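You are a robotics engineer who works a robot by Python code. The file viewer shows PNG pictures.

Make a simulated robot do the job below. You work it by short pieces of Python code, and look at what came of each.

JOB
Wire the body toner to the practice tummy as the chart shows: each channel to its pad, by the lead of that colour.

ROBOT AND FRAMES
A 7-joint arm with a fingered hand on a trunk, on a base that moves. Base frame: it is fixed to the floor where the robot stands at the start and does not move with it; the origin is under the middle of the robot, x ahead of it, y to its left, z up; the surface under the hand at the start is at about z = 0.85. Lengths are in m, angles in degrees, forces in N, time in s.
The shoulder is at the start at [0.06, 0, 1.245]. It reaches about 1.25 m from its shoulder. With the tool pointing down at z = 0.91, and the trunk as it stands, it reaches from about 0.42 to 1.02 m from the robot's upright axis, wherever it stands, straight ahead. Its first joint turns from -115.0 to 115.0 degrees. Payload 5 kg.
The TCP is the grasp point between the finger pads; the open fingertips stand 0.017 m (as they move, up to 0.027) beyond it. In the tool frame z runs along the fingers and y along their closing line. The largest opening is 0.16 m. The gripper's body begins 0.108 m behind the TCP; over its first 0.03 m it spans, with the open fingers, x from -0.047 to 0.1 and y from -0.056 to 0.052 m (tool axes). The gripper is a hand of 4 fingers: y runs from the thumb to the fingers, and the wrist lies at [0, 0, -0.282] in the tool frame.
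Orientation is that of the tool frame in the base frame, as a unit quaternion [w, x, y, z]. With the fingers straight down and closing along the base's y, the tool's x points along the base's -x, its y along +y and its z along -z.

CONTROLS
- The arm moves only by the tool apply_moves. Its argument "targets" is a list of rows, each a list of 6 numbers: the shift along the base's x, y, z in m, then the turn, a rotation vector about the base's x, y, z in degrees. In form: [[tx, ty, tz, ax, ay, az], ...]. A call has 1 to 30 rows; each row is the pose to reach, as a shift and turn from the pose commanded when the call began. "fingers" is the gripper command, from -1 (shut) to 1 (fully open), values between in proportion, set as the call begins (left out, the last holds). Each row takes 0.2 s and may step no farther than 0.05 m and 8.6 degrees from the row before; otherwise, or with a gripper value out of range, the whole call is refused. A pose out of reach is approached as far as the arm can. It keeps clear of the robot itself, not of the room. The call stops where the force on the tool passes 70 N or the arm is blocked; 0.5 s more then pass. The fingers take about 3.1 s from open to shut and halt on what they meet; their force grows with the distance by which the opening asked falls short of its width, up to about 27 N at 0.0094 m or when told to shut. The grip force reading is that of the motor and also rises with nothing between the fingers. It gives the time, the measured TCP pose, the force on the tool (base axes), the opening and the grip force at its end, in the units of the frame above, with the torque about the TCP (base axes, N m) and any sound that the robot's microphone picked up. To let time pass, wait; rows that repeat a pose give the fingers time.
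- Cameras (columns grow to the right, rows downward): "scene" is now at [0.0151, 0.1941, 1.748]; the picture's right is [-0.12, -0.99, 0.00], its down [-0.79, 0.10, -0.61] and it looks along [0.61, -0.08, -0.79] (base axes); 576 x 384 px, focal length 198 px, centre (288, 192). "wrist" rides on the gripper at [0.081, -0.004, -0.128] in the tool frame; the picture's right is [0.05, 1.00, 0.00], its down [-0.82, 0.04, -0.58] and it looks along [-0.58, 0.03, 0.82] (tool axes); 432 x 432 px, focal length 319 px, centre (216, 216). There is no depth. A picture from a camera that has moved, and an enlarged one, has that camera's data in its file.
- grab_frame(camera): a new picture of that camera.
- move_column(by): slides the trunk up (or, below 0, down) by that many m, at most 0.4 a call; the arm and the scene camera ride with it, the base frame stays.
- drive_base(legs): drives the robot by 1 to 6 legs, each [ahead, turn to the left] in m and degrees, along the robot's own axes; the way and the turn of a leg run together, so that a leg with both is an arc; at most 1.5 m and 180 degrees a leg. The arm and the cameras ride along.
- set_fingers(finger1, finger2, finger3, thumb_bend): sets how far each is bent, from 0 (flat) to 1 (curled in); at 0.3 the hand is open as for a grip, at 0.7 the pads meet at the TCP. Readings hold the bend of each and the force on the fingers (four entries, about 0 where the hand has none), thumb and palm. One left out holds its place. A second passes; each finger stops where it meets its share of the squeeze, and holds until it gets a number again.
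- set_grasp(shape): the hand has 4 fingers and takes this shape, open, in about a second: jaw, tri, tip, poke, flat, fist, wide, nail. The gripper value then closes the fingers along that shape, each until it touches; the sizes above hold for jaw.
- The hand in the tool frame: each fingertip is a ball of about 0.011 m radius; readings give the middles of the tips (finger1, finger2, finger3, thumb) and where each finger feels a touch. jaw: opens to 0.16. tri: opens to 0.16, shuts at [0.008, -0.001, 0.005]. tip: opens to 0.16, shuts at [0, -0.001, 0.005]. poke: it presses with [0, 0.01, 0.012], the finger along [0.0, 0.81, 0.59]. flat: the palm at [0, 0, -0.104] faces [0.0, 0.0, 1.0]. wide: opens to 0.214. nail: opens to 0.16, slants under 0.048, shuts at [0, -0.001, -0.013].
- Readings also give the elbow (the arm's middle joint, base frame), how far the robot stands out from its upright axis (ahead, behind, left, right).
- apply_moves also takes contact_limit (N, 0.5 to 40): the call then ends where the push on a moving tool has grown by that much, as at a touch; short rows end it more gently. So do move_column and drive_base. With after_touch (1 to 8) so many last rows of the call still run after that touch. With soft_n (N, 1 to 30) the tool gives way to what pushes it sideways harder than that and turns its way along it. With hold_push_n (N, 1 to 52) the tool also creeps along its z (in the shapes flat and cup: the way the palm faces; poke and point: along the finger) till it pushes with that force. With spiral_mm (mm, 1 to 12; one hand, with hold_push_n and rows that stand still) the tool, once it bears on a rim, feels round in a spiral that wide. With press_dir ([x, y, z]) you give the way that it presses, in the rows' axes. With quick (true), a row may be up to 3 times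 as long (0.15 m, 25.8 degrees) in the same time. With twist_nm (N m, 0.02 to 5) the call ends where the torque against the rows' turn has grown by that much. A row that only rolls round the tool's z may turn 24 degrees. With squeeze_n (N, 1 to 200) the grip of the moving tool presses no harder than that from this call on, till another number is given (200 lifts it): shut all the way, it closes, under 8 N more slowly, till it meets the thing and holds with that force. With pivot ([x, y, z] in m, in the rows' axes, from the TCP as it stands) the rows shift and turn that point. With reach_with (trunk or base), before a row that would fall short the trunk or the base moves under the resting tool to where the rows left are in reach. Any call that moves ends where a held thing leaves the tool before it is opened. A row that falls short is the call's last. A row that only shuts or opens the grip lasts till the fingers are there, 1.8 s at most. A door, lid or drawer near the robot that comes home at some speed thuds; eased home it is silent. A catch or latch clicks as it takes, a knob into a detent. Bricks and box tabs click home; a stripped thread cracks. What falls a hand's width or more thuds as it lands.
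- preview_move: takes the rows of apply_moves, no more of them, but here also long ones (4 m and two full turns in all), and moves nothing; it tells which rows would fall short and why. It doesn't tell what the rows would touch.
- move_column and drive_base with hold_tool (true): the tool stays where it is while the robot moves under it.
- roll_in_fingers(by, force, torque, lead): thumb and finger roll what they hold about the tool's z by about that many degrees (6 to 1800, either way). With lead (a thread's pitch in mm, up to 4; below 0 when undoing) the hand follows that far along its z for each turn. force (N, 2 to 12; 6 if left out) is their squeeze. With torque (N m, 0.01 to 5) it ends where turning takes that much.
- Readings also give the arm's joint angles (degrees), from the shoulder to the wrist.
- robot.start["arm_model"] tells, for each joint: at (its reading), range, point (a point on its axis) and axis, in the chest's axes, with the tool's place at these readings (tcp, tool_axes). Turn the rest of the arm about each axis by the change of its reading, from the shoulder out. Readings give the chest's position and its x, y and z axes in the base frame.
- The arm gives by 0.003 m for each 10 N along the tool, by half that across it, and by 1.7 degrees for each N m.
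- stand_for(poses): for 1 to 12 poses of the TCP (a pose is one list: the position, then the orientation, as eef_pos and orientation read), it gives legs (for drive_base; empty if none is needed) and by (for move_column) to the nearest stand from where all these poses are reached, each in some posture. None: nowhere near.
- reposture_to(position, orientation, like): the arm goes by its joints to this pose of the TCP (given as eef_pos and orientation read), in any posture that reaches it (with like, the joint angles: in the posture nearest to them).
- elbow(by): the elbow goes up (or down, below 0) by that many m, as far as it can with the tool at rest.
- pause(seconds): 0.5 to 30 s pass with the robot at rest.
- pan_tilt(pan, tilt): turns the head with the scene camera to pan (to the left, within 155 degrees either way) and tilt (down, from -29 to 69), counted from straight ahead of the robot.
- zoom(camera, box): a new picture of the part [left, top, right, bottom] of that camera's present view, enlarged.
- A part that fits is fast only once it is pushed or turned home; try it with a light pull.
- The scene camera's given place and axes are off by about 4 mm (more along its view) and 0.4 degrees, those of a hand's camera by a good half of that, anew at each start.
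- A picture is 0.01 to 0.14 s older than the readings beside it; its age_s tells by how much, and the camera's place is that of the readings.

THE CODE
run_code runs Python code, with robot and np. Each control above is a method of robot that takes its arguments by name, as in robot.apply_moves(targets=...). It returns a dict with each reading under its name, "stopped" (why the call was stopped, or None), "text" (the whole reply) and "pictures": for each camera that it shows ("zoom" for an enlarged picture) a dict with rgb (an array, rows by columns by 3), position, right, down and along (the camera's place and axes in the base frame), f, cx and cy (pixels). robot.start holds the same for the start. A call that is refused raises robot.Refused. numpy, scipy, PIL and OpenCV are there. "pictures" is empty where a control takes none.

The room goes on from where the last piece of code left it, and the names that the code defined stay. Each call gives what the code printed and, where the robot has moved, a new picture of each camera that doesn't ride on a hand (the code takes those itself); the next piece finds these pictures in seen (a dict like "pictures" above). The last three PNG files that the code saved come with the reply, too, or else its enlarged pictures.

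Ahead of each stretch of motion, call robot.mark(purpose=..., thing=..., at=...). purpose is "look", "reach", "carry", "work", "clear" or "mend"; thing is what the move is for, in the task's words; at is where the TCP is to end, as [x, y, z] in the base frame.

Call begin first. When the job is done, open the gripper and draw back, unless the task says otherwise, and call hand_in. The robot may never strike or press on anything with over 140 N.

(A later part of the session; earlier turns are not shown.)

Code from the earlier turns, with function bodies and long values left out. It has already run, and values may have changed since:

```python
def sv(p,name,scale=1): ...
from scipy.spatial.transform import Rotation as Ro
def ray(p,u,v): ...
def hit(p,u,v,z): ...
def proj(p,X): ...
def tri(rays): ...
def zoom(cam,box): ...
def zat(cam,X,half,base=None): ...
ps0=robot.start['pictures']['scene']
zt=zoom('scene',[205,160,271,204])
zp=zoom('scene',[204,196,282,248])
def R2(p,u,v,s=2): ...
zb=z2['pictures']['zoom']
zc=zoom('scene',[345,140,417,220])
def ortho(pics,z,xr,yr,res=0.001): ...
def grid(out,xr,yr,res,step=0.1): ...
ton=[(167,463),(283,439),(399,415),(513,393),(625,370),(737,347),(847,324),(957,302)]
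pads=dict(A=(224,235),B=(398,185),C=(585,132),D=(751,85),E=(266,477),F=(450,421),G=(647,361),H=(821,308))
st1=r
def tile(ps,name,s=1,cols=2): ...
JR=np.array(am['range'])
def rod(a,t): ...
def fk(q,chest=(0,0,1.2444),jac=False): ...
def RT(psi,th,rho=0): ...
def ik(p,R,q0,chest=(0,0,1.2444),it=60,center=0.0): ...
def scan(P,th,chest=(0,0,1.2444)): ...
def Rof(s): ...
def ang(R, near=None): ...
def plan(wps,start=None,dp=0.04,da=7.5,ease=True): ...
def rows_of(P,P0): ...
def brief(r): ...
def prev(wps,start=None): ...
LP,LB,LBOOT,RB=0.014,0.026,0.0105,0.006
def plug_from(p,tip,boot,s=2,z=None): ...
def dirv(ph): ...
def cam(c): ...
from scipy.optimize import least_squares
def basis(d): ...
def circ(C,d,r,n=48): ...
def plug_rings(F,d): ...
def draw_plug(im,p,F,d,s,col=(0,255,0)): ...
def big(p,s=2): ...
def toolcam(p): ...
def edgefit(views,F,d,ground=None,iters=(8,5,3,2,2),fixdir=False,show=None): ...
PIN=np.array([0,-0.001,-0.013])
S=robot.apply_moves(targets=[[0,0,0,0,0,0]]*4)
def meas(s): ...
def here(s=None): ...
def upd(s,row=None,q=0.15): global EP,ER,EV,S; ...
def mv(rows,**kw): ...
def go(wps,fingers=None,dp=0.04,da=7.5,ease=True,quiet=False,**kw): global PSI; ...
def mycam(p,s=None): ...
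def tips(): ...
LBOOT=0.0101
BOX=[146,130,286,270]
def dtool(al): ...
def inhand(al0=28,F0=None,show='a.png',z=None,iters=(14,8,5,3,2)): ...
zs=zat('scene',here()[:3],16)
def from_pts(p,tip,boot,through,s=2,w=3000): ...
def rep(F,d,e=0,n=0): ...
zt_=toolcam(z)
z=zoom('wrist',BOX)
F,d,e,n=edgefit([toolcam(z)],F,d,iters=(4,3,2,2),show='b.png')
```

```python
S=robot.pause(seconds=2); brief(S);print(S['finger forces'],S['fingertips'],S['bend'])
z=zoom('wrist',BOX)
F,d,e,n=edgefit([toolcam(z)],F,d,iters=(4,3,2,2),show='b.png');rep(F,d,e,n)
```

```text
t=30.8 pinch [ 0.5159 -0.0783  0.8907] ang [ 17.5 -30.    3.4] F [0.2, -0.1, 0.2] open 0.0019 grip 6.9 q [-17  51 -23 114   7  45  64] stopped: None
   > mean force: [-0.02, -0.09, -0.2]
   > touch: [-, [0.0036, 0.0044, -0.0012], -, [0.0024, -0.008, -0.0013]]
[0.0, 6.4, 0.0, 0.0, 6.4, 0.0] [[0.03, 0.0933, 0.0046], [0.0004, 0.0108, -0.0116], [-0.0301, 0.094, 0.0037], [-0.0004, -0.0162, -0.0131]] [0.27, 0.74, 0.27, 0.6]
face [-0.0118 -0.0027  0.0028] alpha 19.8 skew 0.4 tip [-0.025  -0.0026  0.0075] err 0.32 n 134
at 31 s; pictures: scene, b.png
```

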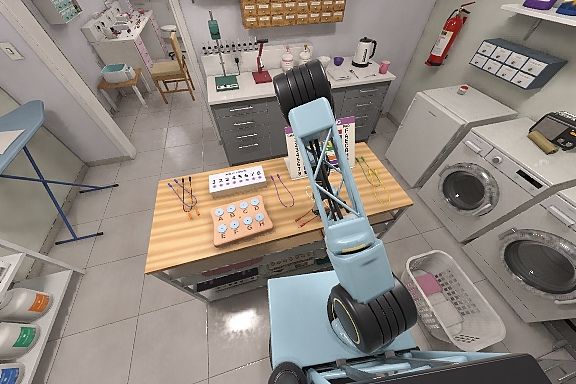

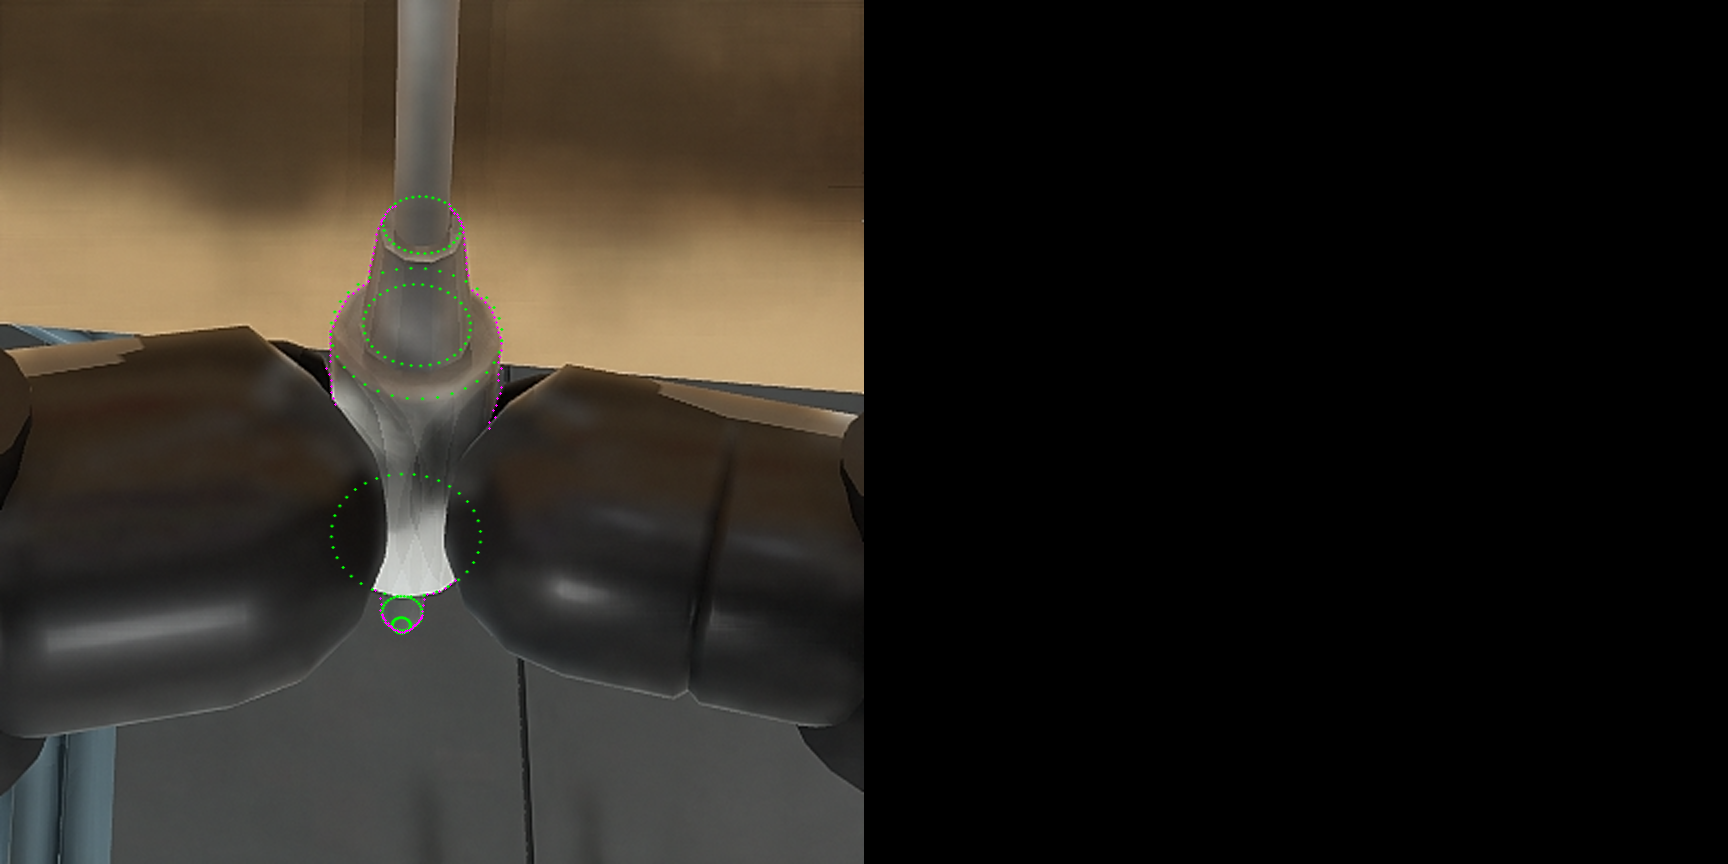

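```python
pc=dict(ps0); u,v=proj(ps0,np.array(st1['eef_pos'])+[0,0.02,0.04]); k=384/72
pc['f']=ps0['f']*k; pc['cx']=(ps0['cx']-(u-54))*k; pc['cy']=(ps0['cy']-(v-36))*k
P1,R1=meas(st1)
def onx(u,v,x):
    o,d=ray(pc,u/2,v/2);o=R1.T@(o-P1);d=R1.T@d;return o+d*(x-o[0])/d[0]
for nm,u,v,x in [('f1 base',552,358,0.043),('f1 pip',428,458,0.042),('f1 dip',347,514,0.041),('f1 tip',298,532,0.03),('f3 pip',402,325,-0.018),('f3 dip',328,387,-0.019),('f3 tip',282,408,-0.03),('f2 dip',495,459,0.011),('f2 tip',558,445,0),('th j2',826,367,0.014),('th j3',763,433,0.013),('th tip',692,432,0),('cam',718,405,0.094)]:
    print(nm,onx(u,v,x))
for z in (0.905,0.91,0.915): print([hit(zt,u/2,v/2,z)[:2].round(4) for u,v in [(68,272),(988,97),(1062,362),(84,570)]])
print([hit(zt,u/2,v/2,0.85)[:2].round(4) for u,v in [(143,676),(1076,476)]])
print([hit(zp,u/2,v/2,0.885)[:2].round(4) for u,v in [(90,195),(865,0),(1030,440),(140,700)]])
print([hit(ps0,u,v,0.85)[:2].round(4) for u,v in [(291.5,180),(355.3,167.5),(284.5,158)]])
print(hit(zc,328/2,262/2,0.85),hit(zb,280/1.5,112/1.5,0.85))
```

```text
f1 base [ 0.043   0.0401 -0.1067]
f1 pip [ 0.042   0.0813 -0.0584]
f1 dip [ 0.041   0.1105 -0.0294]
f1 tip [ 0.03    0.1281 -0.0069]
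f3 pip [-0.018   0.083  -0.0624]
f3 dip [-0.019   0.1111 -0.0305]
f3 tip [-0.03    0.1286 -0.0078]
f2 dip [ 0.011   0.0513 -0.0148]
f2 tip [ 0.      0.0248 -0.0056]
th j2 [ 0.014  -0.0695 -0.0535]
th j3 [ 0.013  -0.0512 -0.017 ]
th tip [ 0.     -0.0278 -0.0055]
cam [ 0.094  -0.0017 -0.1361]
[array([0.8347, 0.5497]), array([0.8787, 0.2463]), array([0.7555, 0.2277]), array([0.7079, 0.5302])]
[array([0.8298, 0.5476]), array([0.8736, 0.2459]), array([0.7511, 0.2275]), array([0.7038, 0.5282])]
[array([0.825 , 0.5455]), array([0.8685, 0.2456]), array([0.7467, 0.2273]), array([0.6997, 0.5262])]
[array([0.7072, 0.5284]), array([0.7529, 0.228 ])]
[array([0.6144, 0.5242]), array([0.666 , 0.2521]), array([0.4789, 0.2064]), array([0.423 , 0.4874])]
[array([0.7907, 0.0768]), array([ 0.845 , -0.3377]), array([0.9869, 0.0969])]
[ 0.8468 -0.3373  0.85  ] [0.7867 0.0736 0.85  ]
at 31 s; pictures: none, as the robot has not moved
```

```python
ZTON,ZPAD=0.908,0.893
SOCK={str(i+1):hit(zt,u/2,v/2,ZTON)+[0.003,-0.002,0] for i,(u,v) in enumerate(ton)}
SOCK.update({k:hit(zp,u/2,v/2,ZPAD)+[0.003,-0.002,0] for k,(u,v) in pads.items()})
def seg(a,b,r,n=5): return [np.r_[np.array(a)*(1-t)+np.array(b)*t,r] for t in np.linspace(0,1,n)]
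def handpts(bend=0.27):
    w_=bend/0.27;L=lambda a,b:np.array(a)*(1-w_)+np.array(b)*w_
    ch=[(0.038,-0.112),L((0.08,-0.066),(0.068,-0.057)),L((0.108,-0.036),(0.087,-0.02)),L((0.125,-0.015),(0.094,0.004))]
    P=[];nm=[]
    def chain(x,c,rs,name):
        for i in range(len(c)-1):
            s=seg((x,*c[i]),(x,*c[i+1]),rs[i]);P.extend(s);nm.extend([name]*len(s))
    chain(0.03,ch,(0.012,0.011,0.0098),'f1');chain(-0.03,ch,(0.012,0.011,0.0098),'f3')
    chain(0,[(0.038,-0.112),(0.055,-0.052),(0.036,-0.017),(0.016,-0.012)],(0.012,0.011,0.010),'f2')
    chain(0,[(-0.04,-0.112),(-0.06,-0.056),(-0.041,-0.02),(-0.021,-0.013)],(0.015,0.013,0.011),'th')
    for x in np.linspace(-0.038,0.038,4):
        for y in np.linspace(-0.044,0.042,5):
            for z_ in (-0.12,-0.138,-0.155): P.append([x,y,z_,0.012]);nm.append('palm')
    P.append([0.087,-0.004,-0.135,0.018]);nm.append('cam');P.append([0.062,-0.004,-0.145,0.012]);nm.append('cam')
    for z_,r in ((-0.19,0.04),(-0.23,0.05),(-0.282,0.062)): P.append([0,0,z_,r]);nm.append('wrist')
    return np.array(P),np.array(nm)
def sdbox(X,c,h,yaw):
    Q=(X-c)@rod(np.array([0,0,1.]),np.radians(yaw));q=np.abs(Q)-h
    return np.linalg.norm(np.maximum(q,0),axis=1)+np.minimum(q.max(1),0)
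def sdenv(X,filled=(),top=0.037):
    D={'table':sdbox(X,np.array([0.71,0.15,0.45]),np.array([0.28,0.71,0.4]),8.3),
       'toner':sdbox(X,np.array([0.794,0.387,0.85]),np.array([0.063,0.154,ZTON-0.85]),8.5),
       'tummy':sdbox(X,np.array([0.546,0.367,0.85]),np.array([0.10,0.142,ZPAD-0.853]),12.8)}
    Q=(X-[0.895,-0.12,0.85])@rod(np.array([0,0,1.]),np.radians(8.3))
    D['chart']=np.maximum(np.abs(Q[:,1])-0.21,(np.abs(Q[:,0])*0.96+Q[:,2]*0.28-0.075))
    for k in filled:
        s=SOCK[k];D['plug'+k]=np.hypot(np.linalg.norm(X[:,:2]-s[:2],axis=1),np.maximum(X[:,2]-s[2]-top+0.004,0))-0.006
    return D
def clear(P,R,filled=(),bend=0.27,skip=()):
    H,nm=handpts(bend);X=P+H[:,:3]@R.T;best=(9,'')
    for k,v in sdenv(X,filled).items():
        v=v-H[:,3]
        if k in skip: continue
        v=np.where(np.isin(nm,('f2','th'))&(k in('toner','tummy','table')),v+0.01,v)
        i=v.argmin()
        if v[i]<best[0]: best=(v[i],nm[i]+'/'+k)
    return best
def reach(P,R,psi,chest=(0,0,1.2444)):
    az=np.degrees(np.arctan2(P[1],P[0]-0.06));j7=(100+az-psi+180)%360-180
    return ik(P,R,[-az,50,0,90,0,45,np.clip(j7,-165,165)],chest,center=5)
def options(k,al,filled=(),g=0.0155,bend=0.27,step=15,chest=(0,0,1.2444),minc=-0.002):
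    F=np.array([0.003,-0.0025,-0.003])+dtool(al)*g;out=[]
    for psi in range(0,360,step):
        R=RT(psi,90-al);P=SOCK[k]-R@F;c=clear(P,R,filled,bend)
        if c[0]>minc:
            q,n=reach(P,R,psi,chest);out.append('%d:%d%s'%(psi,c[0]*1000,'' if n<1e-3 else 'x'))
    print(k,al,' '.join(out))
options('5',20);options('B',20);print()
order=['5','B','F','1','2','A','3','E','4','C','6','H','7','D','8','G']
for al in (25,35,45):
    for i,k in enumerate(order): options(k,al,order[:i],g=0.019)
    print()
```

```text
5 20 270:1x 285:4 300:4 315:5 330:15
B 20 90:3 105:7 120:7

5 25 255:0x 270:11 285:11 300:13 315:18 330:19 345:0
B 25 75:2 90:11 105:15 120:16 135:8 165:1
F 25 285:3 300:11 315:7
1 25 165:3x 180:14x 195:19x 210:19x 225:19x 240:19x 255:19x 270:19x 285:19x 300:19 315:19 330:19 345:0
2 25 240:1x 255:7x 270:12x 285:12x 300:6 315:0
A 25 75:2 90:11 105:19 120:16 135:4 225:4x 240:11x
3 25 255:0x 270:11x 285:12 300:6
E 25 195:8 210:6 225:-1 240:1 255:1 270:-1 285:3 300:11 315:7
4 25 270:0x 285:0 300:5
C 25 75:1 90:11 105:10 120:12 135:6 150:4
6 25 
H 25 0:5 15:14 30:19 45:19 60:11 315:7 330:0x 345:-1
7 25 15:1 30:9 45:8
D 25 0:0 15:8 30:6 45:-1 60:1 75:8 90:8 105:6 120:7 150:0
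8 25 15:2 30:10 45:16 60:19 75:7
G 25 315:1

5 35 255:9x 270:17 285:11 300:12 315:19 330:21 345:5
B 35 60:0 75:9 90:18 105:14 120:15 135:16 150:14 165:12
F 35 270:0 285:9 300:15 315:10
1 35 150:1x 165:13x 180:21x 195:21x 210:21x 225:21x 240:21x 255:21x 270:21x 285:21x 300:21 315:21 330:21 345:5
2 35 180:1x 240:1x 255:7x 270:13x 285:12 300:7 315:0
A 35 60:0 75:9 90:21 105:19 120:20 135:7 180:-1 195:8 210:8x 225:21x 240:15x
3 35 255:8x 270:13x 285:12 300:7 315:0
E 35 180:-1 195:8 210:15 225:12 240:7 255:3 270:1 285:9 300:15 315:10
4 35 270:6 285:6 300:6 315:0
C 35 60:0 75:9 90:14 105:10 120:10 135:12 150:13 165:1
6 35 270:6 285:6 300:7 315:0
H 35 0:12 15:21 30:21 45:21 60:15 270:0 285:3 300:2 315:10 330:2 345:2
7 35 15:0 30:9 45:11 270:6 285:6 300:7 315:0
D 35 0:0 15:8 30:16 45:12 60:7 75:10 90:9 105:5 120:6 150:9 165:0
8 35 15:1 30:9 45:16 60:21 75:13 270:6 285:6 300:7 315:0
G 35 270:0 285:3 300:2 315:7

5 45 240:3x 255:16 270:19 285:12 300:11 315:17 330:22 345:9
B 45 60:2 75:16 90:19 105:14 120:14 135:17 150:23 165:17
F 45 270:4 285:13 300:18 315:13 330:0
1 45 150:6 165:21x 180:22x 195:22x 210:22x 225:22x 240:22x 255:22x 270:22x 285:22 300:22 315:22 330:22 345:10
2 45 180:0x 240:2x 255:8x 270:13x 285:13 300:7 315:1
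A 45 60:2 75:16 90:23 105:18 120:19 135:10 195:7 210:17 225:23 240:19 255:1
3 45 240:2x 255:8x 270:14 285:13 300:8 315:1
E 45 195:7 210:17 225:23 240:15 255:4 270:5 285:13 300:18 315:13 330:0
4 45 240:0x 255:8x 270:14 285:12 300:7 315:1
C 45 60:1 75:16 90:14 105:9 120:10 135:13 150:19 165:17
6 45 240:0 255:8 270:14 285:10 300:7 315:1
H 45 0:18 15:23 30:23 45:23 60:19 75:1 270:4 285:13 300:18 315:13 330:3 345:6
7 45 15:0 30:7 45:14 60:0 240:-1 255:8 270:13 285:7 300:7 315:1
D 45 15:7 30:17 45:23 60:15 75:13 90:10 105:5 120:5 135:8 150:14 165:16
8 45 15:0 30:8 45:15 60:20 75:17 240:0 255:8 270:11 285:5 300:7 315:1
G 45 270:4 285:13 300:18 315:13 330:0
at 31 s; pictures: none, as the robot has not moved
```

```python
Fh,dh=F,d
W=[[0.475,-0.06,1.02,17,-12,0],[0.47,0.05,1.16,5,25,0],[0.72,0.33,1.05,-35,65,0],[0.765,0.366,0.95,-38,70,0]]
r=prev(W)
robot.mark(purpose='carry',thing='white lead, first plug to channel 5',at=[0.47,0.05,1.15])
go(W[:2],dp=0.028)
z=zoom('wrist',BOX)
F,d,e,n=edgefit([toolcam(z)],F,d,iters=(8,4,3,2,2),show='b.png');rep(F,d,e,n)
sv(zoom('scene',[250,130,385,240]),'a.png',2)
```

```text
22 rows: would fall short: row 9, 10, 11, 12, 13, 14, 15, 16, 17, 18, 19, 20, 21, 22 (row 9: joint 4 at its end (1 is at the shoulder); short by 0.028 m and 8.0 degrees; another posture of the arm reaches the last pose; with reach_with the robot looks for a place from which the rows are in reach)
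fingertips at the last pose, as now bent (base frame): [[0.728, 0.275, 0.973], [0.759, 0.356, 0.95], [0.711, 0.288, 0.917], [0.774, 0.378, 0.95]]
t=33.7 pinch [0.472  0.0307 1.1439] ang [ 7.7 18.9  0.1] F [-0.8, -0.9, -0.3] open 0.0018 grip 6.9 q [-24  -3 -21 146   2  18  84] stopped: None
   > touch: [-, [0.0043, 0.0041, -0.0013], -, [0.0049, -0.0078, -0.0007]]
   > out of reach, approached as far as the arm can: row 12 (row 12: joint 4 at its end (1 is at the shoulder); short by 0.005 m and 1.0 degrees)
face [-0.0113 -0.0033  0.0038] alpha 20.8 skew -1.1 tip [-0.0243 -0.0035  0.0088] err 0.40 n 110
at 34 s; pictures: scene, b.png, a.png
```

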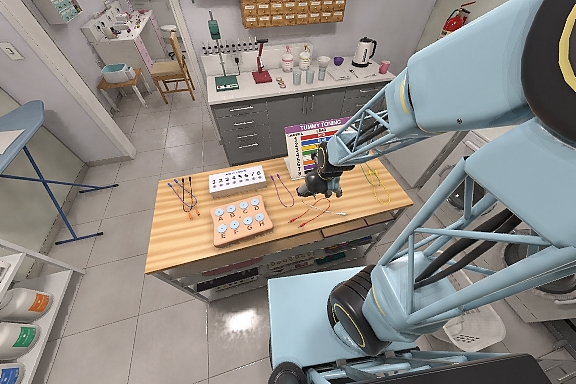

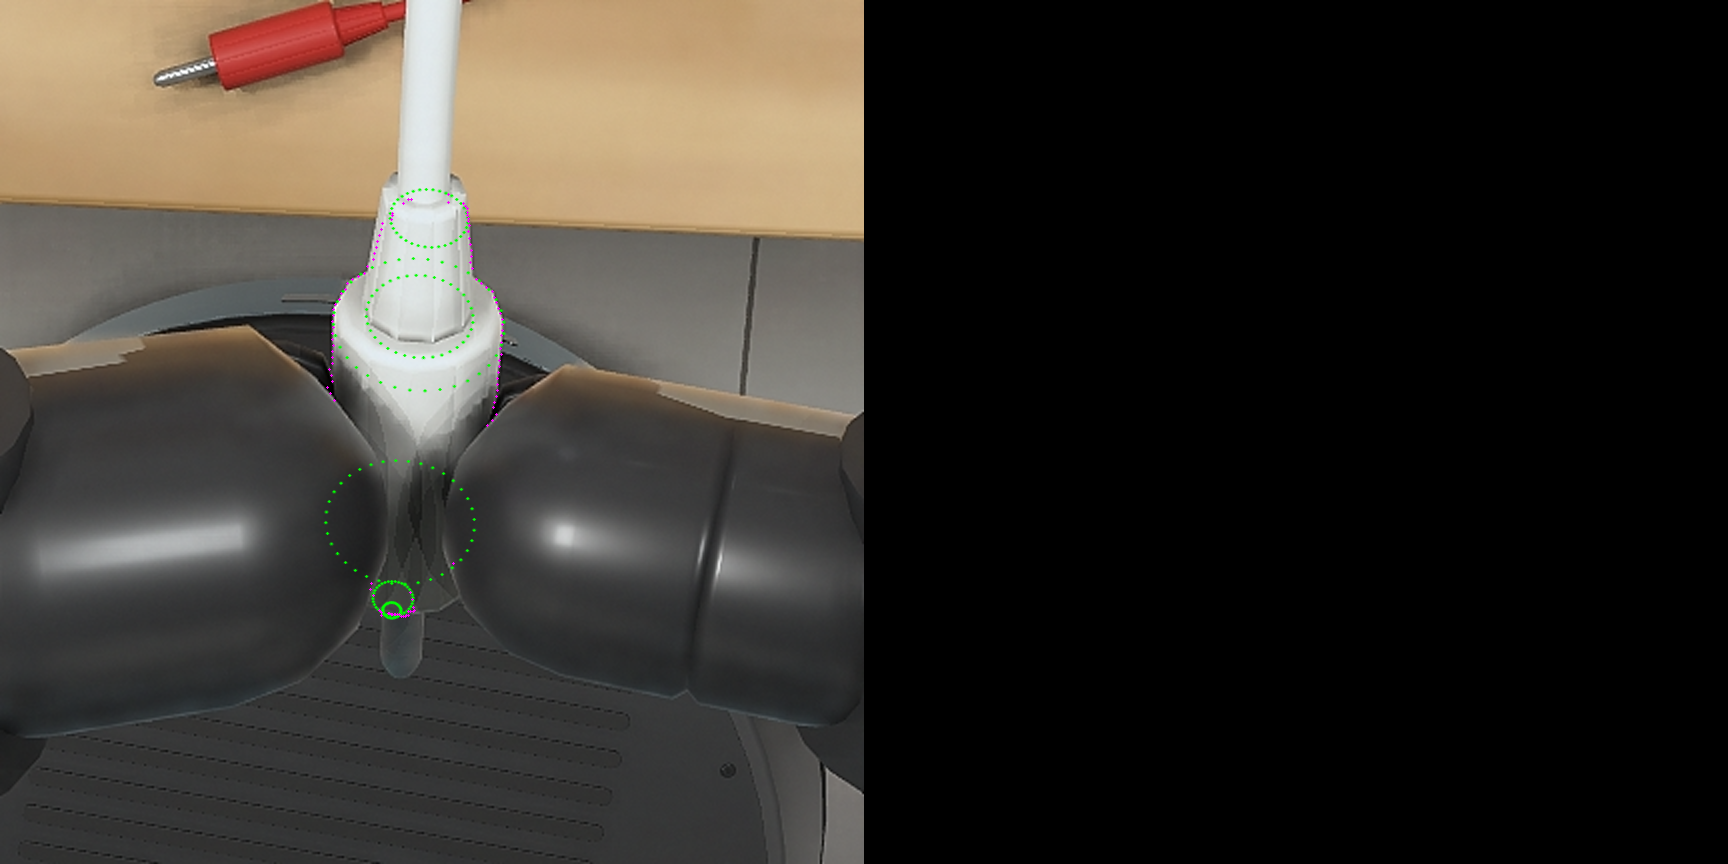

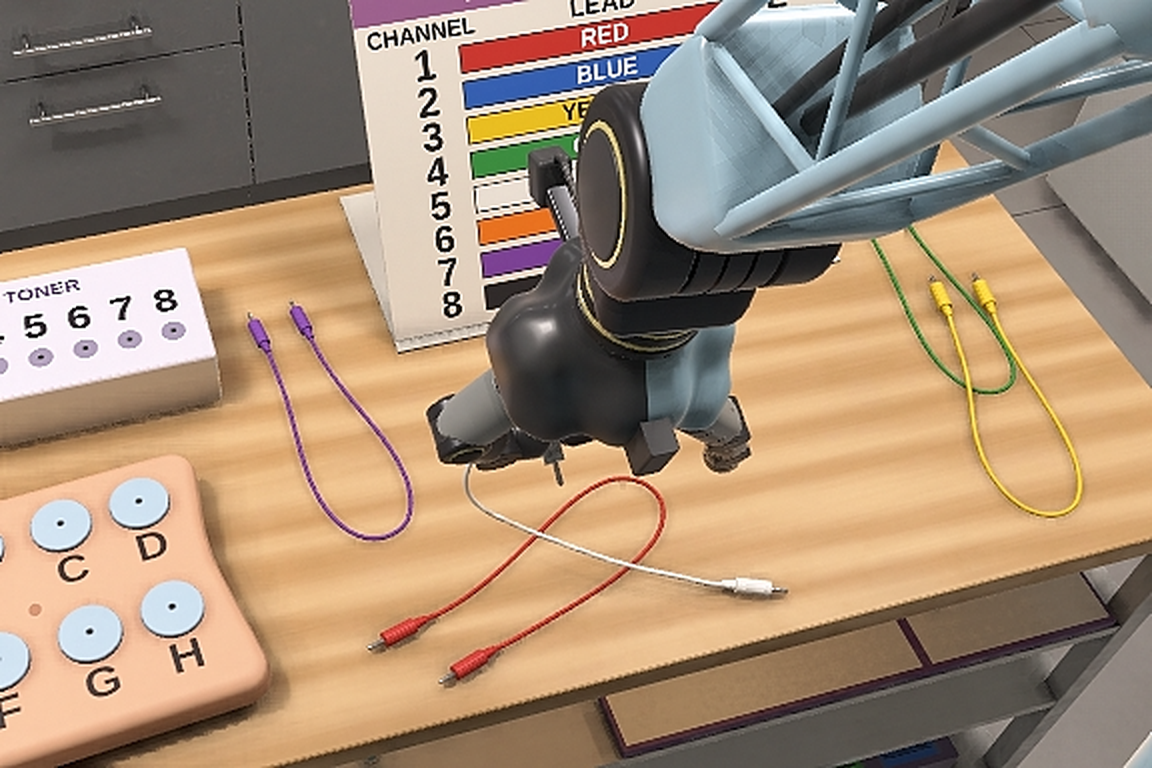

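```python
def touchmid():
    t=S.get('touch')
    if t and t[1] is not None and t[3] is not None: return (np.array(t[1])+np.array(t[3]))/2
    return np.array([0.002,-0.002,-0.001])
F,d=from_pts(toolcam(z),(401,660),(425,185),touchmid()+[0,0,-0.001]);rep(F,d)
F,d,e,n=edgefit([toolcam(z)],F,d,iters=(3,2,2),show='b.png');rep(F,d,e,n)
upd(S)
for al,g_ in ((8,0.016),(8,0.028),(20,0.028),(30,0.016)):
    print('g',g_,end=' ');options('5',al,g=g_,step=10)
    print('g',g_,end=' ');options('B',al,g=g_,step=10)
for psi in (-30,-40,-50):
    r=prev([[0.6,0.18,1.12,-10,40,0],[0.74,0.34,1.03,psi,72,0],[0.765,0.366,0.95,psi,80,0]])
```

```text
face [-0.0127 -0.0027  0.0008] alpha 9.0 skew 0.3 tip [-0.0266 -0.0026  0.003 ] err 0.00 n 0
face [-0.0121 -0.0027 -0.0004] alpha 8.8 skew 0.3 tip [-0.0259 -0.0026  0.0017] err 0.36 n 158
g 0.016 5 8 320:0
g 0.016 B 8 
g 0.028 5 8 320:2 330:9 340:-1
g 0.028 B 8 
g 0.028 5 20 240:-1x 250:2x 260:7x 270:13x 280:14 290:14 300:17 310:17 320:21 330:18 340:4
g 0.028 B 20 60:-1 70:4 80:7 90:13 100:15 110:16 120:17 130:11 140:3 150:2 160:2
g 0.016 5 30 250:0x 260:6x 270:14 280:11 290:10 300:12 310:16 320:17 330:17 340:9
g 0.016 B 30 70:0 80:6 90:14 100:15 110:15 120:16 130:16 140:13 150:11 160:11 170:3
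14 rows: would fall short: row 13, 14 (row 13: the arm would meet the robot's body; short by 0.012 m and 1.0 degrees; another posture of the arm reaches the last pose; with reach_with the robot looks for a place from which the rows are in reach)
fingertips at the last pose, as now bent (base frame): [[0.736, 0.272, 0.977], [0.76, 0.355, 0.95], [0.727, 0.278, 0.918], [0.772, 0.379, 0.95]]
14 rows: would fall short: row 13, 14 (row 13: the arm would meet the robot's body; short by 0.026 m and 3.0 degrees; another posture of the arm reaches the last pose; with reach_with the robot looks for a place from which the rows are in reach)
fingertips at the last pose, as now bent (base frame): [[0.72, 0.279, 0.977], [0.758, 0.356, 0.95], [0.712, 0.286, 0.918], [0.774, 0.378, 0.95]]
15 rows: would fall short: row 13, 14, 15 (row 13: the arm would meet the robot's body; short by 0.005 m and 1.0 degrees; another posture of the arm reaches the last pose; with reach_with the robot looks for a place from which the rows are in reach)
fingertips at the last pose, as now bent (base frame): [[0.706, 0.288, 0.977], [0.756, 0.357, 0.95], [0.699, 0.296, 0.918], [0.776, 0.376, 0.95]]
at 34 s; pictures: scene, b.png
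```

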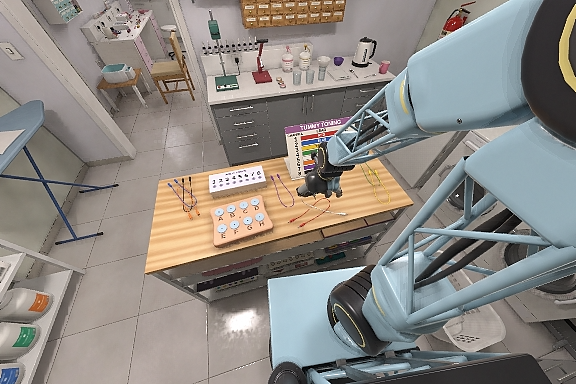

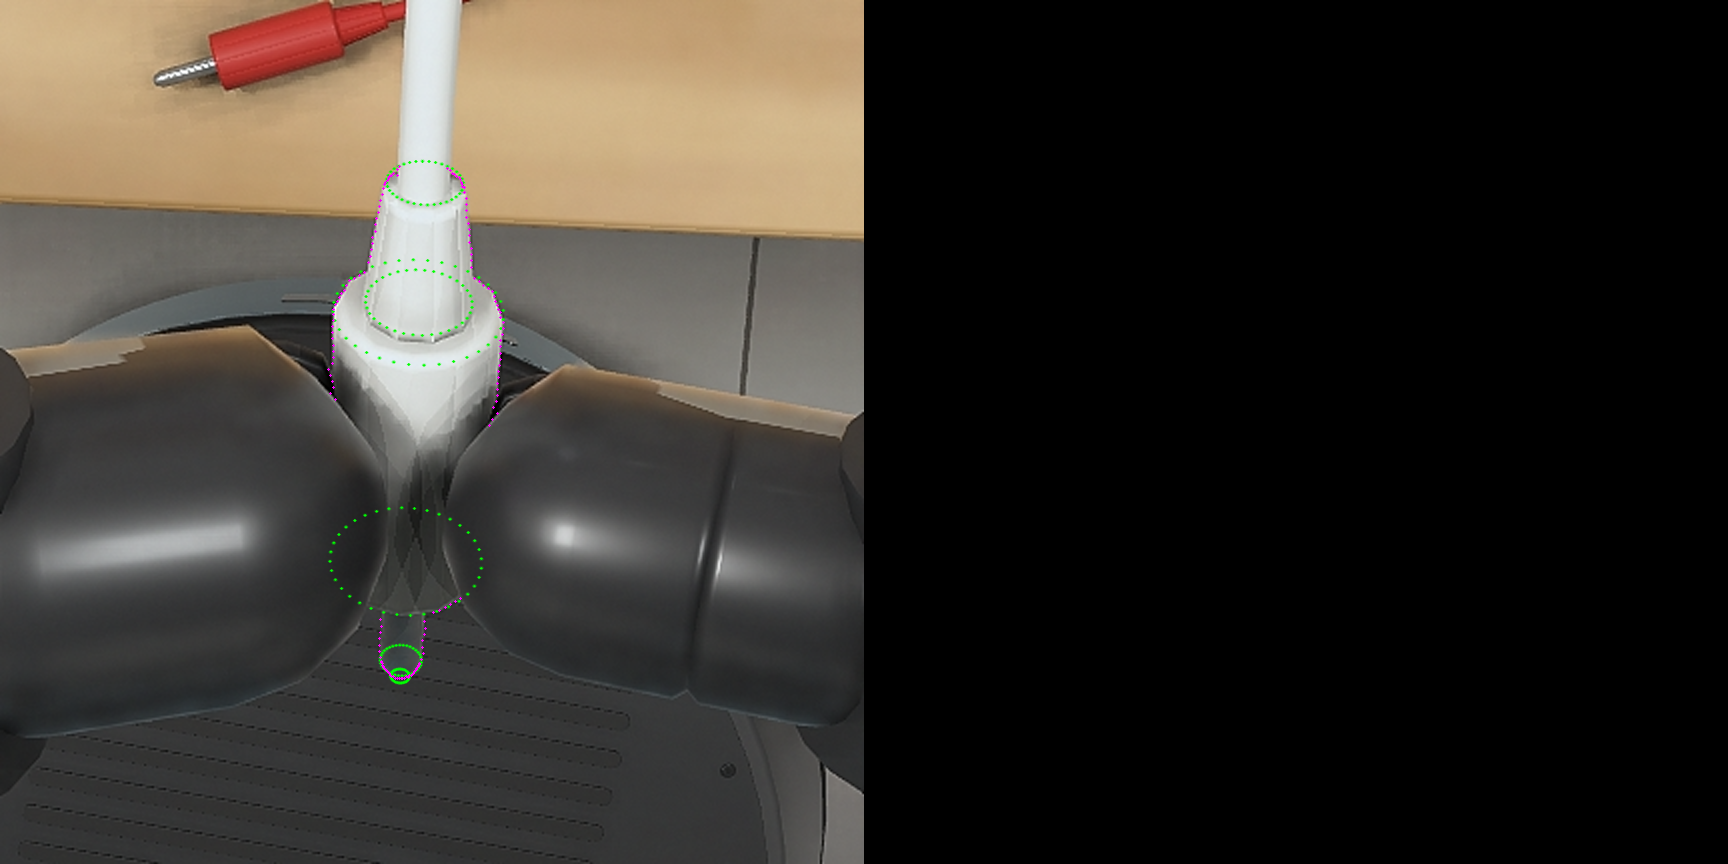

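```python
def sim(wps,q0=None,start=None,chest=None,show=3):
    P,P0=plan(wps,start,ease=False);q=np.array(S['joint angles'] if q0 is None else q0,float);chest=chest or S['chest position']
    for i,p in enumerate(P):
        R=RT(*p[3:]);q,n=ik(p[:3]-R@PIN,R,q,chest)
        if i%show==0 or i==len(P)-1: print(i+1,np.round(p,2),np.round(q).astype(int),'%.4f'%n,'elbow',fk(q,chest,True)[3][3].round(2))
    return q
sim([[0.6,0.18,1.12,-10,40,0],[0.74,0.34,1.03,-40,72,0],[0.765,0.366,0.95,-40,80,0]])
def pv(wps,start=None):
    P,P0=plan(wps,start,ease=False)
    st=int(np.ceil(len(P)/30)); P=P[::-1][::st][::-1]
    rows=np.array(rows_of(P,P0))
    for i in range(1,len(rows)):
        v=rows[i,3:];n=np.linalg.norm(v)
        if n>1e-6:
            alt=v*(n-360)/n
            if np.linalg.norm(alt-rows[i-1,3:])<np.linalg.norm(v-rows[i-1,3:]): rows[i,3:]=alt
    t=robot.preview_move(targets=rows.tolist())['text'].split('\n')[0]
    ok=t.startswith('every row'); print(np.round(wps[-1],3),len(rows),'rows:',t[:210]); return ok
for W in ([[0.68,0.25,1.1,-40,30,0],[0.76,0.36,1.0,-40,55,0],[0.765,0.366,0.95,-40,80,0]],
          [[0.68,0.25,1.1,-40,30,0],[0.76,0.36,1.0,-40,55,0],[0.765,0.366,0.95,-40,70,0]],
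          [[0.68,0.25,1.1,-60,30,0],[0.76,0.36,1.0,-60,55,0],[0.765,0.366,0.95,-60,70,0]],
          [[0.68,0.25,1.1,-25,30,0],[0.76,0.36,1.0,-30,55,0],[0.765,0.366,0.95,-30,70,0]],
          [[0.6,0.25,1.1,60,30,0],[0.6,0.41,1.0,110,55,0],[0.6,0.415,0.93,110,70,0]]): pv(W)
```

```text
1 [ 0.5   0.06  1.14  5.07 22.09  0.07] [-25   0 -17 146  -6  13  99] 0.0000 elbow [0.1  0.01 1.74]
4 [ 0.57  0.15  1.13 -5.12 34.37  0.01] [-80  19 -63 141 -50  -1 169] 0.0000 elbow [0.13 0.17 1.71]
7 [  0.64   0.23   1.11 -19.01  48.55   0.  ] [-90  47 -66 129 -17   0 170] 0.0001 elbow [0.1  0.38 1.57]
10 [  0.71   0.3    1.07 -34.87  63.     0.  ] [-93  76 -72 109  12  21 170] 0.0001 elbow [0.08 0.49 1.35]
13 [  0.76   0.36   0.99 -40.    77.11   0.  ] [-91 108 -87  89  33  42 171] 0.0001 elbow [0.1  0.48 1.09]
14 [  0.76   0.37   0.95 -40.    80.     0.  ] [-89 117 -92  84  40  47 171] 0.0001 elbow [0.11 0.45 1.02]
[  0.765   0.366   0.95  -40.     80.      0.   ] 17 rows: would fall short: row 16, 17 (row 16: the arm would meet the robot's body; short by 0.004 m and 3.0 degrees; another posture of the arm reaches the last pose; with reach_with the robot looks for a place from wh
[  0.765   0.366   0.95  -40.     70.      0.   ] 15 rows: every row is in reach
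[  0.765   0.366   0.95  -60.     70.      0.   ] 17 rows: would fall short: row 16, 17 (row 16: the arm would meet the robot's body; short by 0.005 m and 1.0 degrees; another posture of the arm reaches the last pose; with reach_with the robot looks for a place from wh
[  0.765   0.366   0.95  -30.     70.      0.   ] 15 rows: every row is in reach
[  0.6     0.415   0.93  110.     70.      0.   ] 18 rows: every row is in reach
at 34 s; pictures: scene
```

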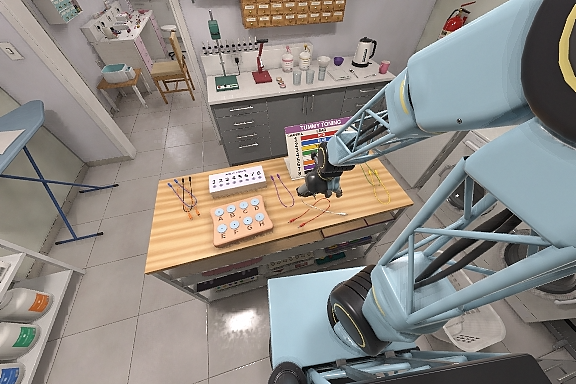

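```python
def postures(P,R,chest=None,j3s=(-40,-20,0,20,40)):
    chest=chest or S['chest position'];out=[]
    az=np.degrees(np.arctan2(P[1],P[0]-0.06))
    for j3 in j3s:
        for seed in ([0,45,0],[90,45,0],[-90,45,0],[0,-45,0],[90,45,120],[-90,45,-120],[0,45,140],[0,45,-140],[0,-45,140],[0,-45,-140]):
            q=np.array([-az+j3*0.8,55,j3,100]+seed,float)
            for k in range(50):
                pc,Rc,J,_=fk(q,chest,True);e=np.r_[P-pc,Ro.from_matrix(R@Rc.T).as_rotvec()*0.3];J[3:]*=0.3;J[:,2]=0
                n=np.linalg.norm(e)
                if n<2e-4:break
                q+=np.degrees(J.T@np.linalg.solve(J@J.T+2e-4*np.eye(6),e*min(1,0.12/n)))
            q=(q+180)%360-180
            if n<1e-3 and q[3]>0 and abs(q[0])<112:
                for qq in (q,np.r_[q[:4],(q[4]+360)%360-180,-q[5],(q[6]+360)%360-180]):
                    if not any(np.abs(qq-o).max()<8 for o in out): out.append(qq)
                break
    return out
def showp(p):
    R=RT(*p[3:]);print(np.round(p,2))
    for q in postures(np.array(p[:3])-R@PIN,R): print('   ',np.round(q).astype(int),'ok' if ((q>JR[:,0])&(q<JR[:,1])).all() else 'LIMIT')
showp([0.765,0.366,0.95,-40,75,0]);showp([0.6,0.415,0.93,110,70,0])
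q=sim([[0.68,0.25,1.1,-40,30,0],[0.76,0.36,1.0,-40,55,0],[0.765,0.366,0.95,-40,75,0]],show=2)
```

```text
[  0.76   0.37   0.95 -40.    75.     0.  ]
    [-72  76 -40  85 130 -49  49] ok
    [ -72   76  -40   85  -50   49 -131] ok
    [-60  69 -20  85 109 -62  58] ok
    [ -60   69  -20   85  -71   62 -122] ok
    [-46  66   0  85  94 -75  60] ok
    [ -46   66    0   85  -86   75 -120] ok
    [-33  69  20  85  80 -89  60] ok
    [ -33   69   20   85 -100   89 -120] ok
    [ -21   76   40   85   65 -103   55] ok
    [ -21   76   40   85 -115  103 -125] ok
[  0.6    0.42   0.93 110.    70.     0.  ]
    [-46  72 -40  99 105 104 -69] ok
    [ -46   72  -40   99  -75 -104  111] ok
    [-31  64 -20  99  91  87 -71] ok
    [-31  64 -20  99 -89 -87 109] ok
    [-16  62   0  99  79  72 -70] ok
    [ -16   62    0   99 -101  -72  110] ok
    [  0  64  20  99  66  58 -65] ok
    [   0   64   20   99 -114  -58  115] ok
    [ 14  72  40  99  45  44 -53] ok
    [  14   72   40   99 -135  -44  127] ok
1 [ 0.49  0.05  1.14  0.68 18.59  0.08] [-24   0 -17 144  -8  18 104] 0.0001 elbow [0.11 0.01 1.74]
3 [  0.54   0.1    1.14 -13.69  19.69   0.05] [-31   7 -15 137 -23  21 140] 0.0001 elbow [0.15 0.04 1.74]
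5 [  0.59   0.15   1.13 -27.58  22.21   0.03] [-40  15 -18 128 -29  26 166] 0.0001 elbow [0.2  0.1  1.72]
7 [  0.64   0.21   1.11 -37.35  26.17   0.01] [-59  27 -36 118 -17  29 169] 0.0000 elbow [0.22 0.21 1.67]
9 [  0.69   0.26   1.09 -40.    31.45   0.  ] [-67  39 -44 108  -7  31 169] 0.0000 elbow [0.22 0.3  1.61]
11 [  0.73   0.32   1.06 -40.    40.28   0.  ] [-75  55 -53 100   2  31 169] 0.0000 elbow [0.21 0.4  1.51]
13 [  0.76   0.36   1.01 -40.    53.38   0.  ] [-82  76 -65  92  16  34 169] 0.0001 elbow [0.17 0.48 1.35]
15 [  0.76   0.37   0.97 -40.    67.79   0.  ] [-88  99 -79  88  30  39 170] 0.0001 elbow [0.12 0.49 1.16]
16 [  0.76   0.37   0.95 -40.    75.     0.  ] [-89 110 -87  85  38  44 170] 0.0001 elbow [0.11 0.47 1.07]
at 34 s; pictures: none, as the robot has not moved
```

```python
W=[[0.60,0.13,1.12,10,45,0],[0.70,0.27,1.07,-12,64,0],[0.76,0.36,0.99,-36,72,0],[0.765,0.366,0.965,-36,74,0]]
q=sim(W,show=2);pv(W)
print(SOCK['5'])
```

```text
1 [ 0.5   0.05  1.14  9.   25.09  0.07] [-26   0 -21 147  10   9  77] 0.0001 elbow [0.1  0.   1.74]
3 [ 0.56  0.09  1.13  9.92 37.31  0.01] [ 10   7  22 147  16 -11  74] 0.0000 elbow [ 0.16 -0.    1.73]
5 [ 0.61  0.15  1.12  9.46 47.71  0.  ] [  3  16  22 144  22 -30  72] 0.0000 elbow [0.24 0.01 1.71]
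7 [ 0.66  0.2   1.1   1.53 56.24  0.  ] [ -9  27  21 139  38 -47  69] 0.0001 elbow [0.32 0.06 1.67]
9 [  0.69   0.26   1.07 -10.39  63.17   0.  ] [-20  38  20 128  55 -62  67] 0.0001 elbow [0.37 0.13 1.61]
11 [  0.73   0.31   1.04 -23.45  67.42   0.  ] [-27  48  20 112  71 -73  63] 0.0000 elbow [0.41 0.2  1.55]
13 [  0.76   0.36   1.   -35.59  71.19   0.  ] [-33  60  19  94  81 -82  59] 0.0000 elbow [0.43 0.26 1.46]
14 [  0.76   0.37   0.96 -36.    74.     0.  ] [-34  65  17  89  80 -84  61] 0.0000 elbow [0.44 0.28 1.42]
[  0.765   0.366   0.965 -36.     74.      0.   ] 14 rows: every row is in reach
[0.7696 0.3645 0.908 ]
at 34 s; pictures: scene
```

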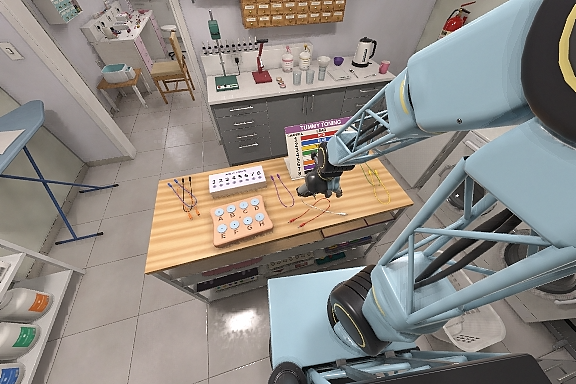

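```python
PIN=np.array([0.003,-0.0025,-0.002])
robot.mark(purpose='carry',thing='white lead, first plug to channel 5',at=[0.77,0.365,0.945])
W=[[0.60,0.13,1.12,10,45,0],[0.70,0.27,1.07,-12,64,0],[0.765,0.36,1.0,-36,72,0],[0.772,0.363,0.968,-36,74,0]]
if pv(W): go(W,dp=0.028,da=6)
print(S['fingertips'])
z=zoom('wrist',[126,130,306,310]);sv(z,'a.png',2)
sv(zoom('scene',[195,130,360,240]),'b.png',2)
```

```text
[  0.772   0.363   0.968 -36.     74.      0.   ] 13 rows: would fall short: row 2, 3 (row 2: joint 4 at its end (1 is at the shoulder); short by 0.038 m and 7.0 degrees; another posture of the arm reaches the last pose; with reach_with the robot looks for a place from
[[0.03, 0.0933, 0.0046], [0.0004, 0.0108, -0.0116], [-0.0301, 0.094, 0.0037], [-0.0004, -0.0162, -0.0131]]
at 34 s; pictures: scene, a.png, b.png
```

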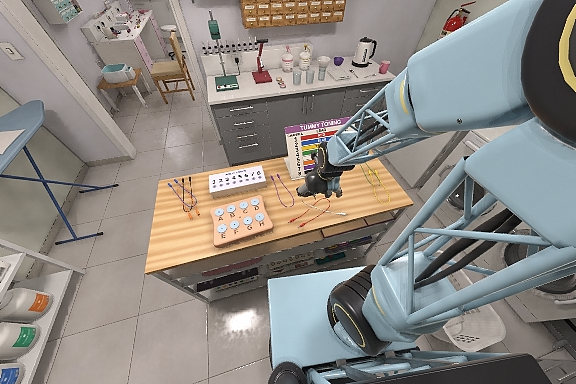

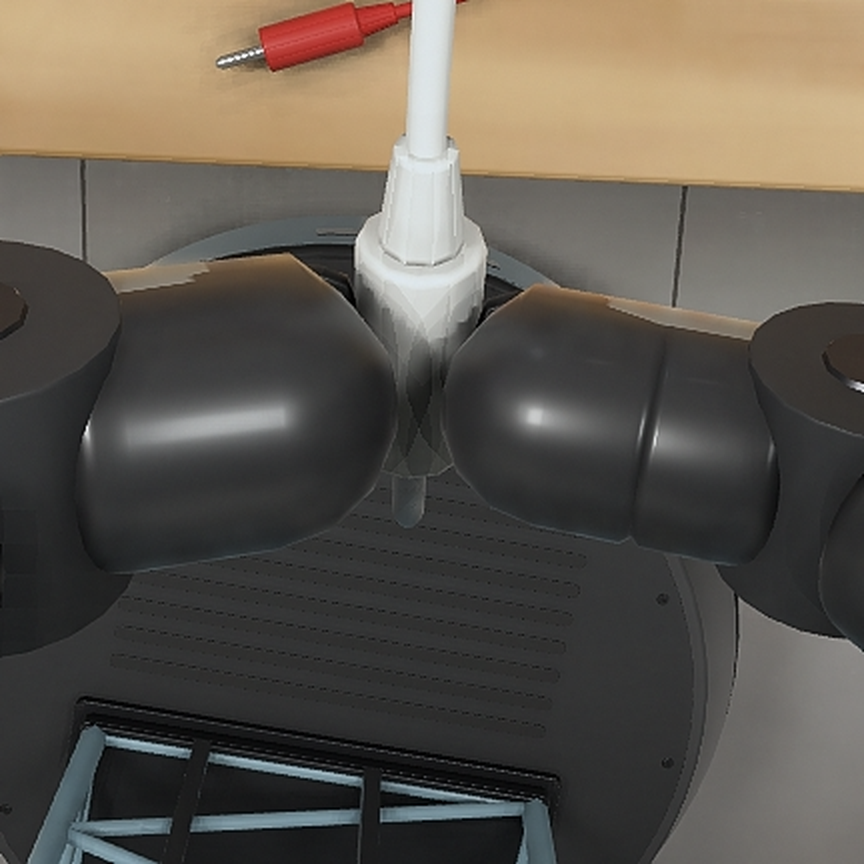

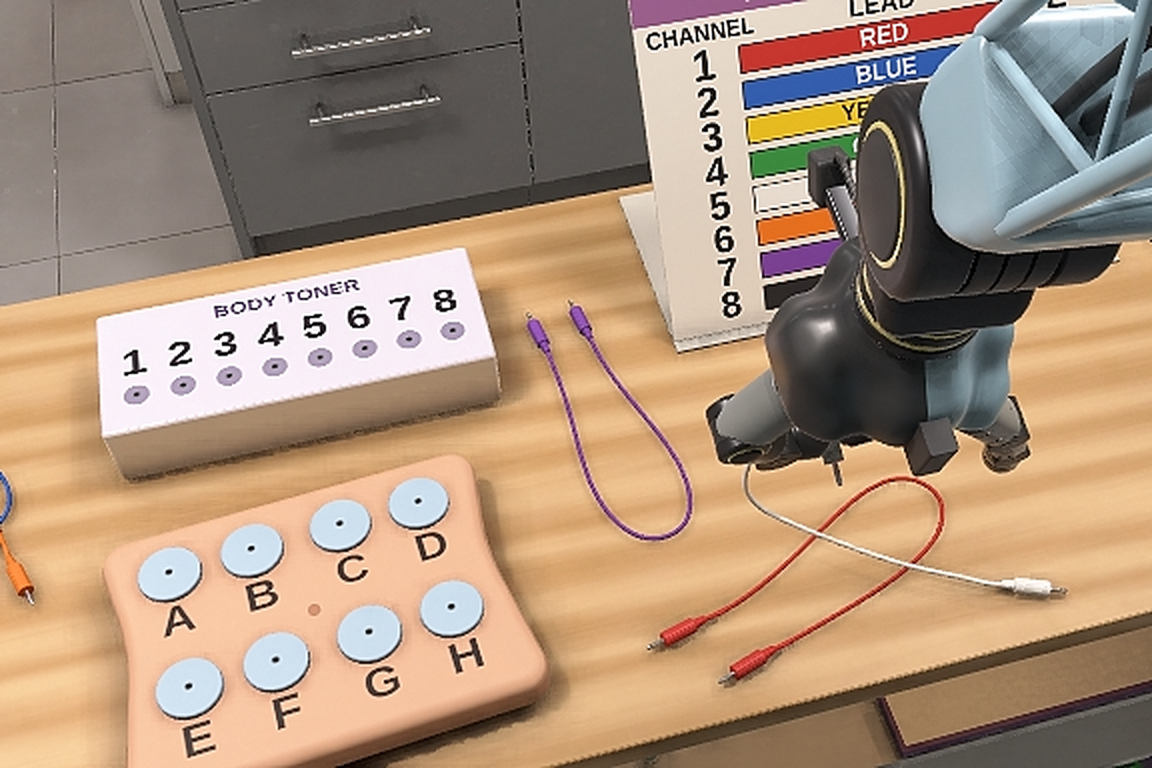

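```python
W=[[0.63,0.14,1.12,12,42,0],[0.725,0.27,1.07,-8,62,0],[0.768,0.355,1.0,-34,72,0],[0.772,0.363,0.968,-36,74,0]]
q=sim(W)
if pv(W):
    go(W,dp=0.028,da=6)
    print(S['fingertips'])
    z=zoom('wrist',[126,130,306,310]);sv(z,'a.png',2)
    sv(zoom('scene',[195,130,360,240]),'b.png',2)
```

```text
1 [ 0.51  0.05  1.13  9.88 23.25  0.07] [-26   0 -21 145  10  12  75] 0.0000 elbow [0.11 0.   1.74]
4 [ 0.61  0.12  1.12 11.98 37.85  0.  ] [ 27  13  42 142  40 -13  47] 0.0000 elbow [ 0.2  -0.04  1.72]
7 [ 0.68  0.2   1.1   5.33 52.47  0.  ] [ 14  31  44 136  42 -45  52] 0.0001 elbow [ 0.34 -0.04  1.66]
10 [  0.74   0.29   1.06 -12.85  64.3    0.  ] [ -6  48  40 121  55 -75  56] 0.0001 elbow [0.45 0.07 1.55]
13 [  0.77   0.35   1.   -33.33  71.54   0.  ] [-21  64  36  96  69 -93  56] 0.0001 elbow [0.49 0.19 1.43]
14 [  0.77   0.36   0.97 -36.    74.     0.  ] [-23  70  34  90  69 -96  57] 0.0000 elbow [0.49 0.21 1.38]
[  0.772   0.363   0.968 -36.     74.      0.   ] 14 rows: every row is in reach
t=40.6 pinch [0.7709 0.3631 0.9685] ang [-35.9  74.1  -0.1] F [-0.1, 0.9, -0.3] open 0.0011 grip 6.6 q [-23  70  34  90  68 -96  57] stopped: None
   > touch: [-, [0.0045, 0.0031, -0.0006], -, [0.0052, -0.0083, -0.0009]]
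[[0.03, 0.0933, 0.0046], [0.0, 0.0099, -0.0123], [-0.0303, 0.0942, 0.0044], [-0.0004, -0.0162, -0.0131]]
at 41 s; pictures: scene, a.png, b.png
```

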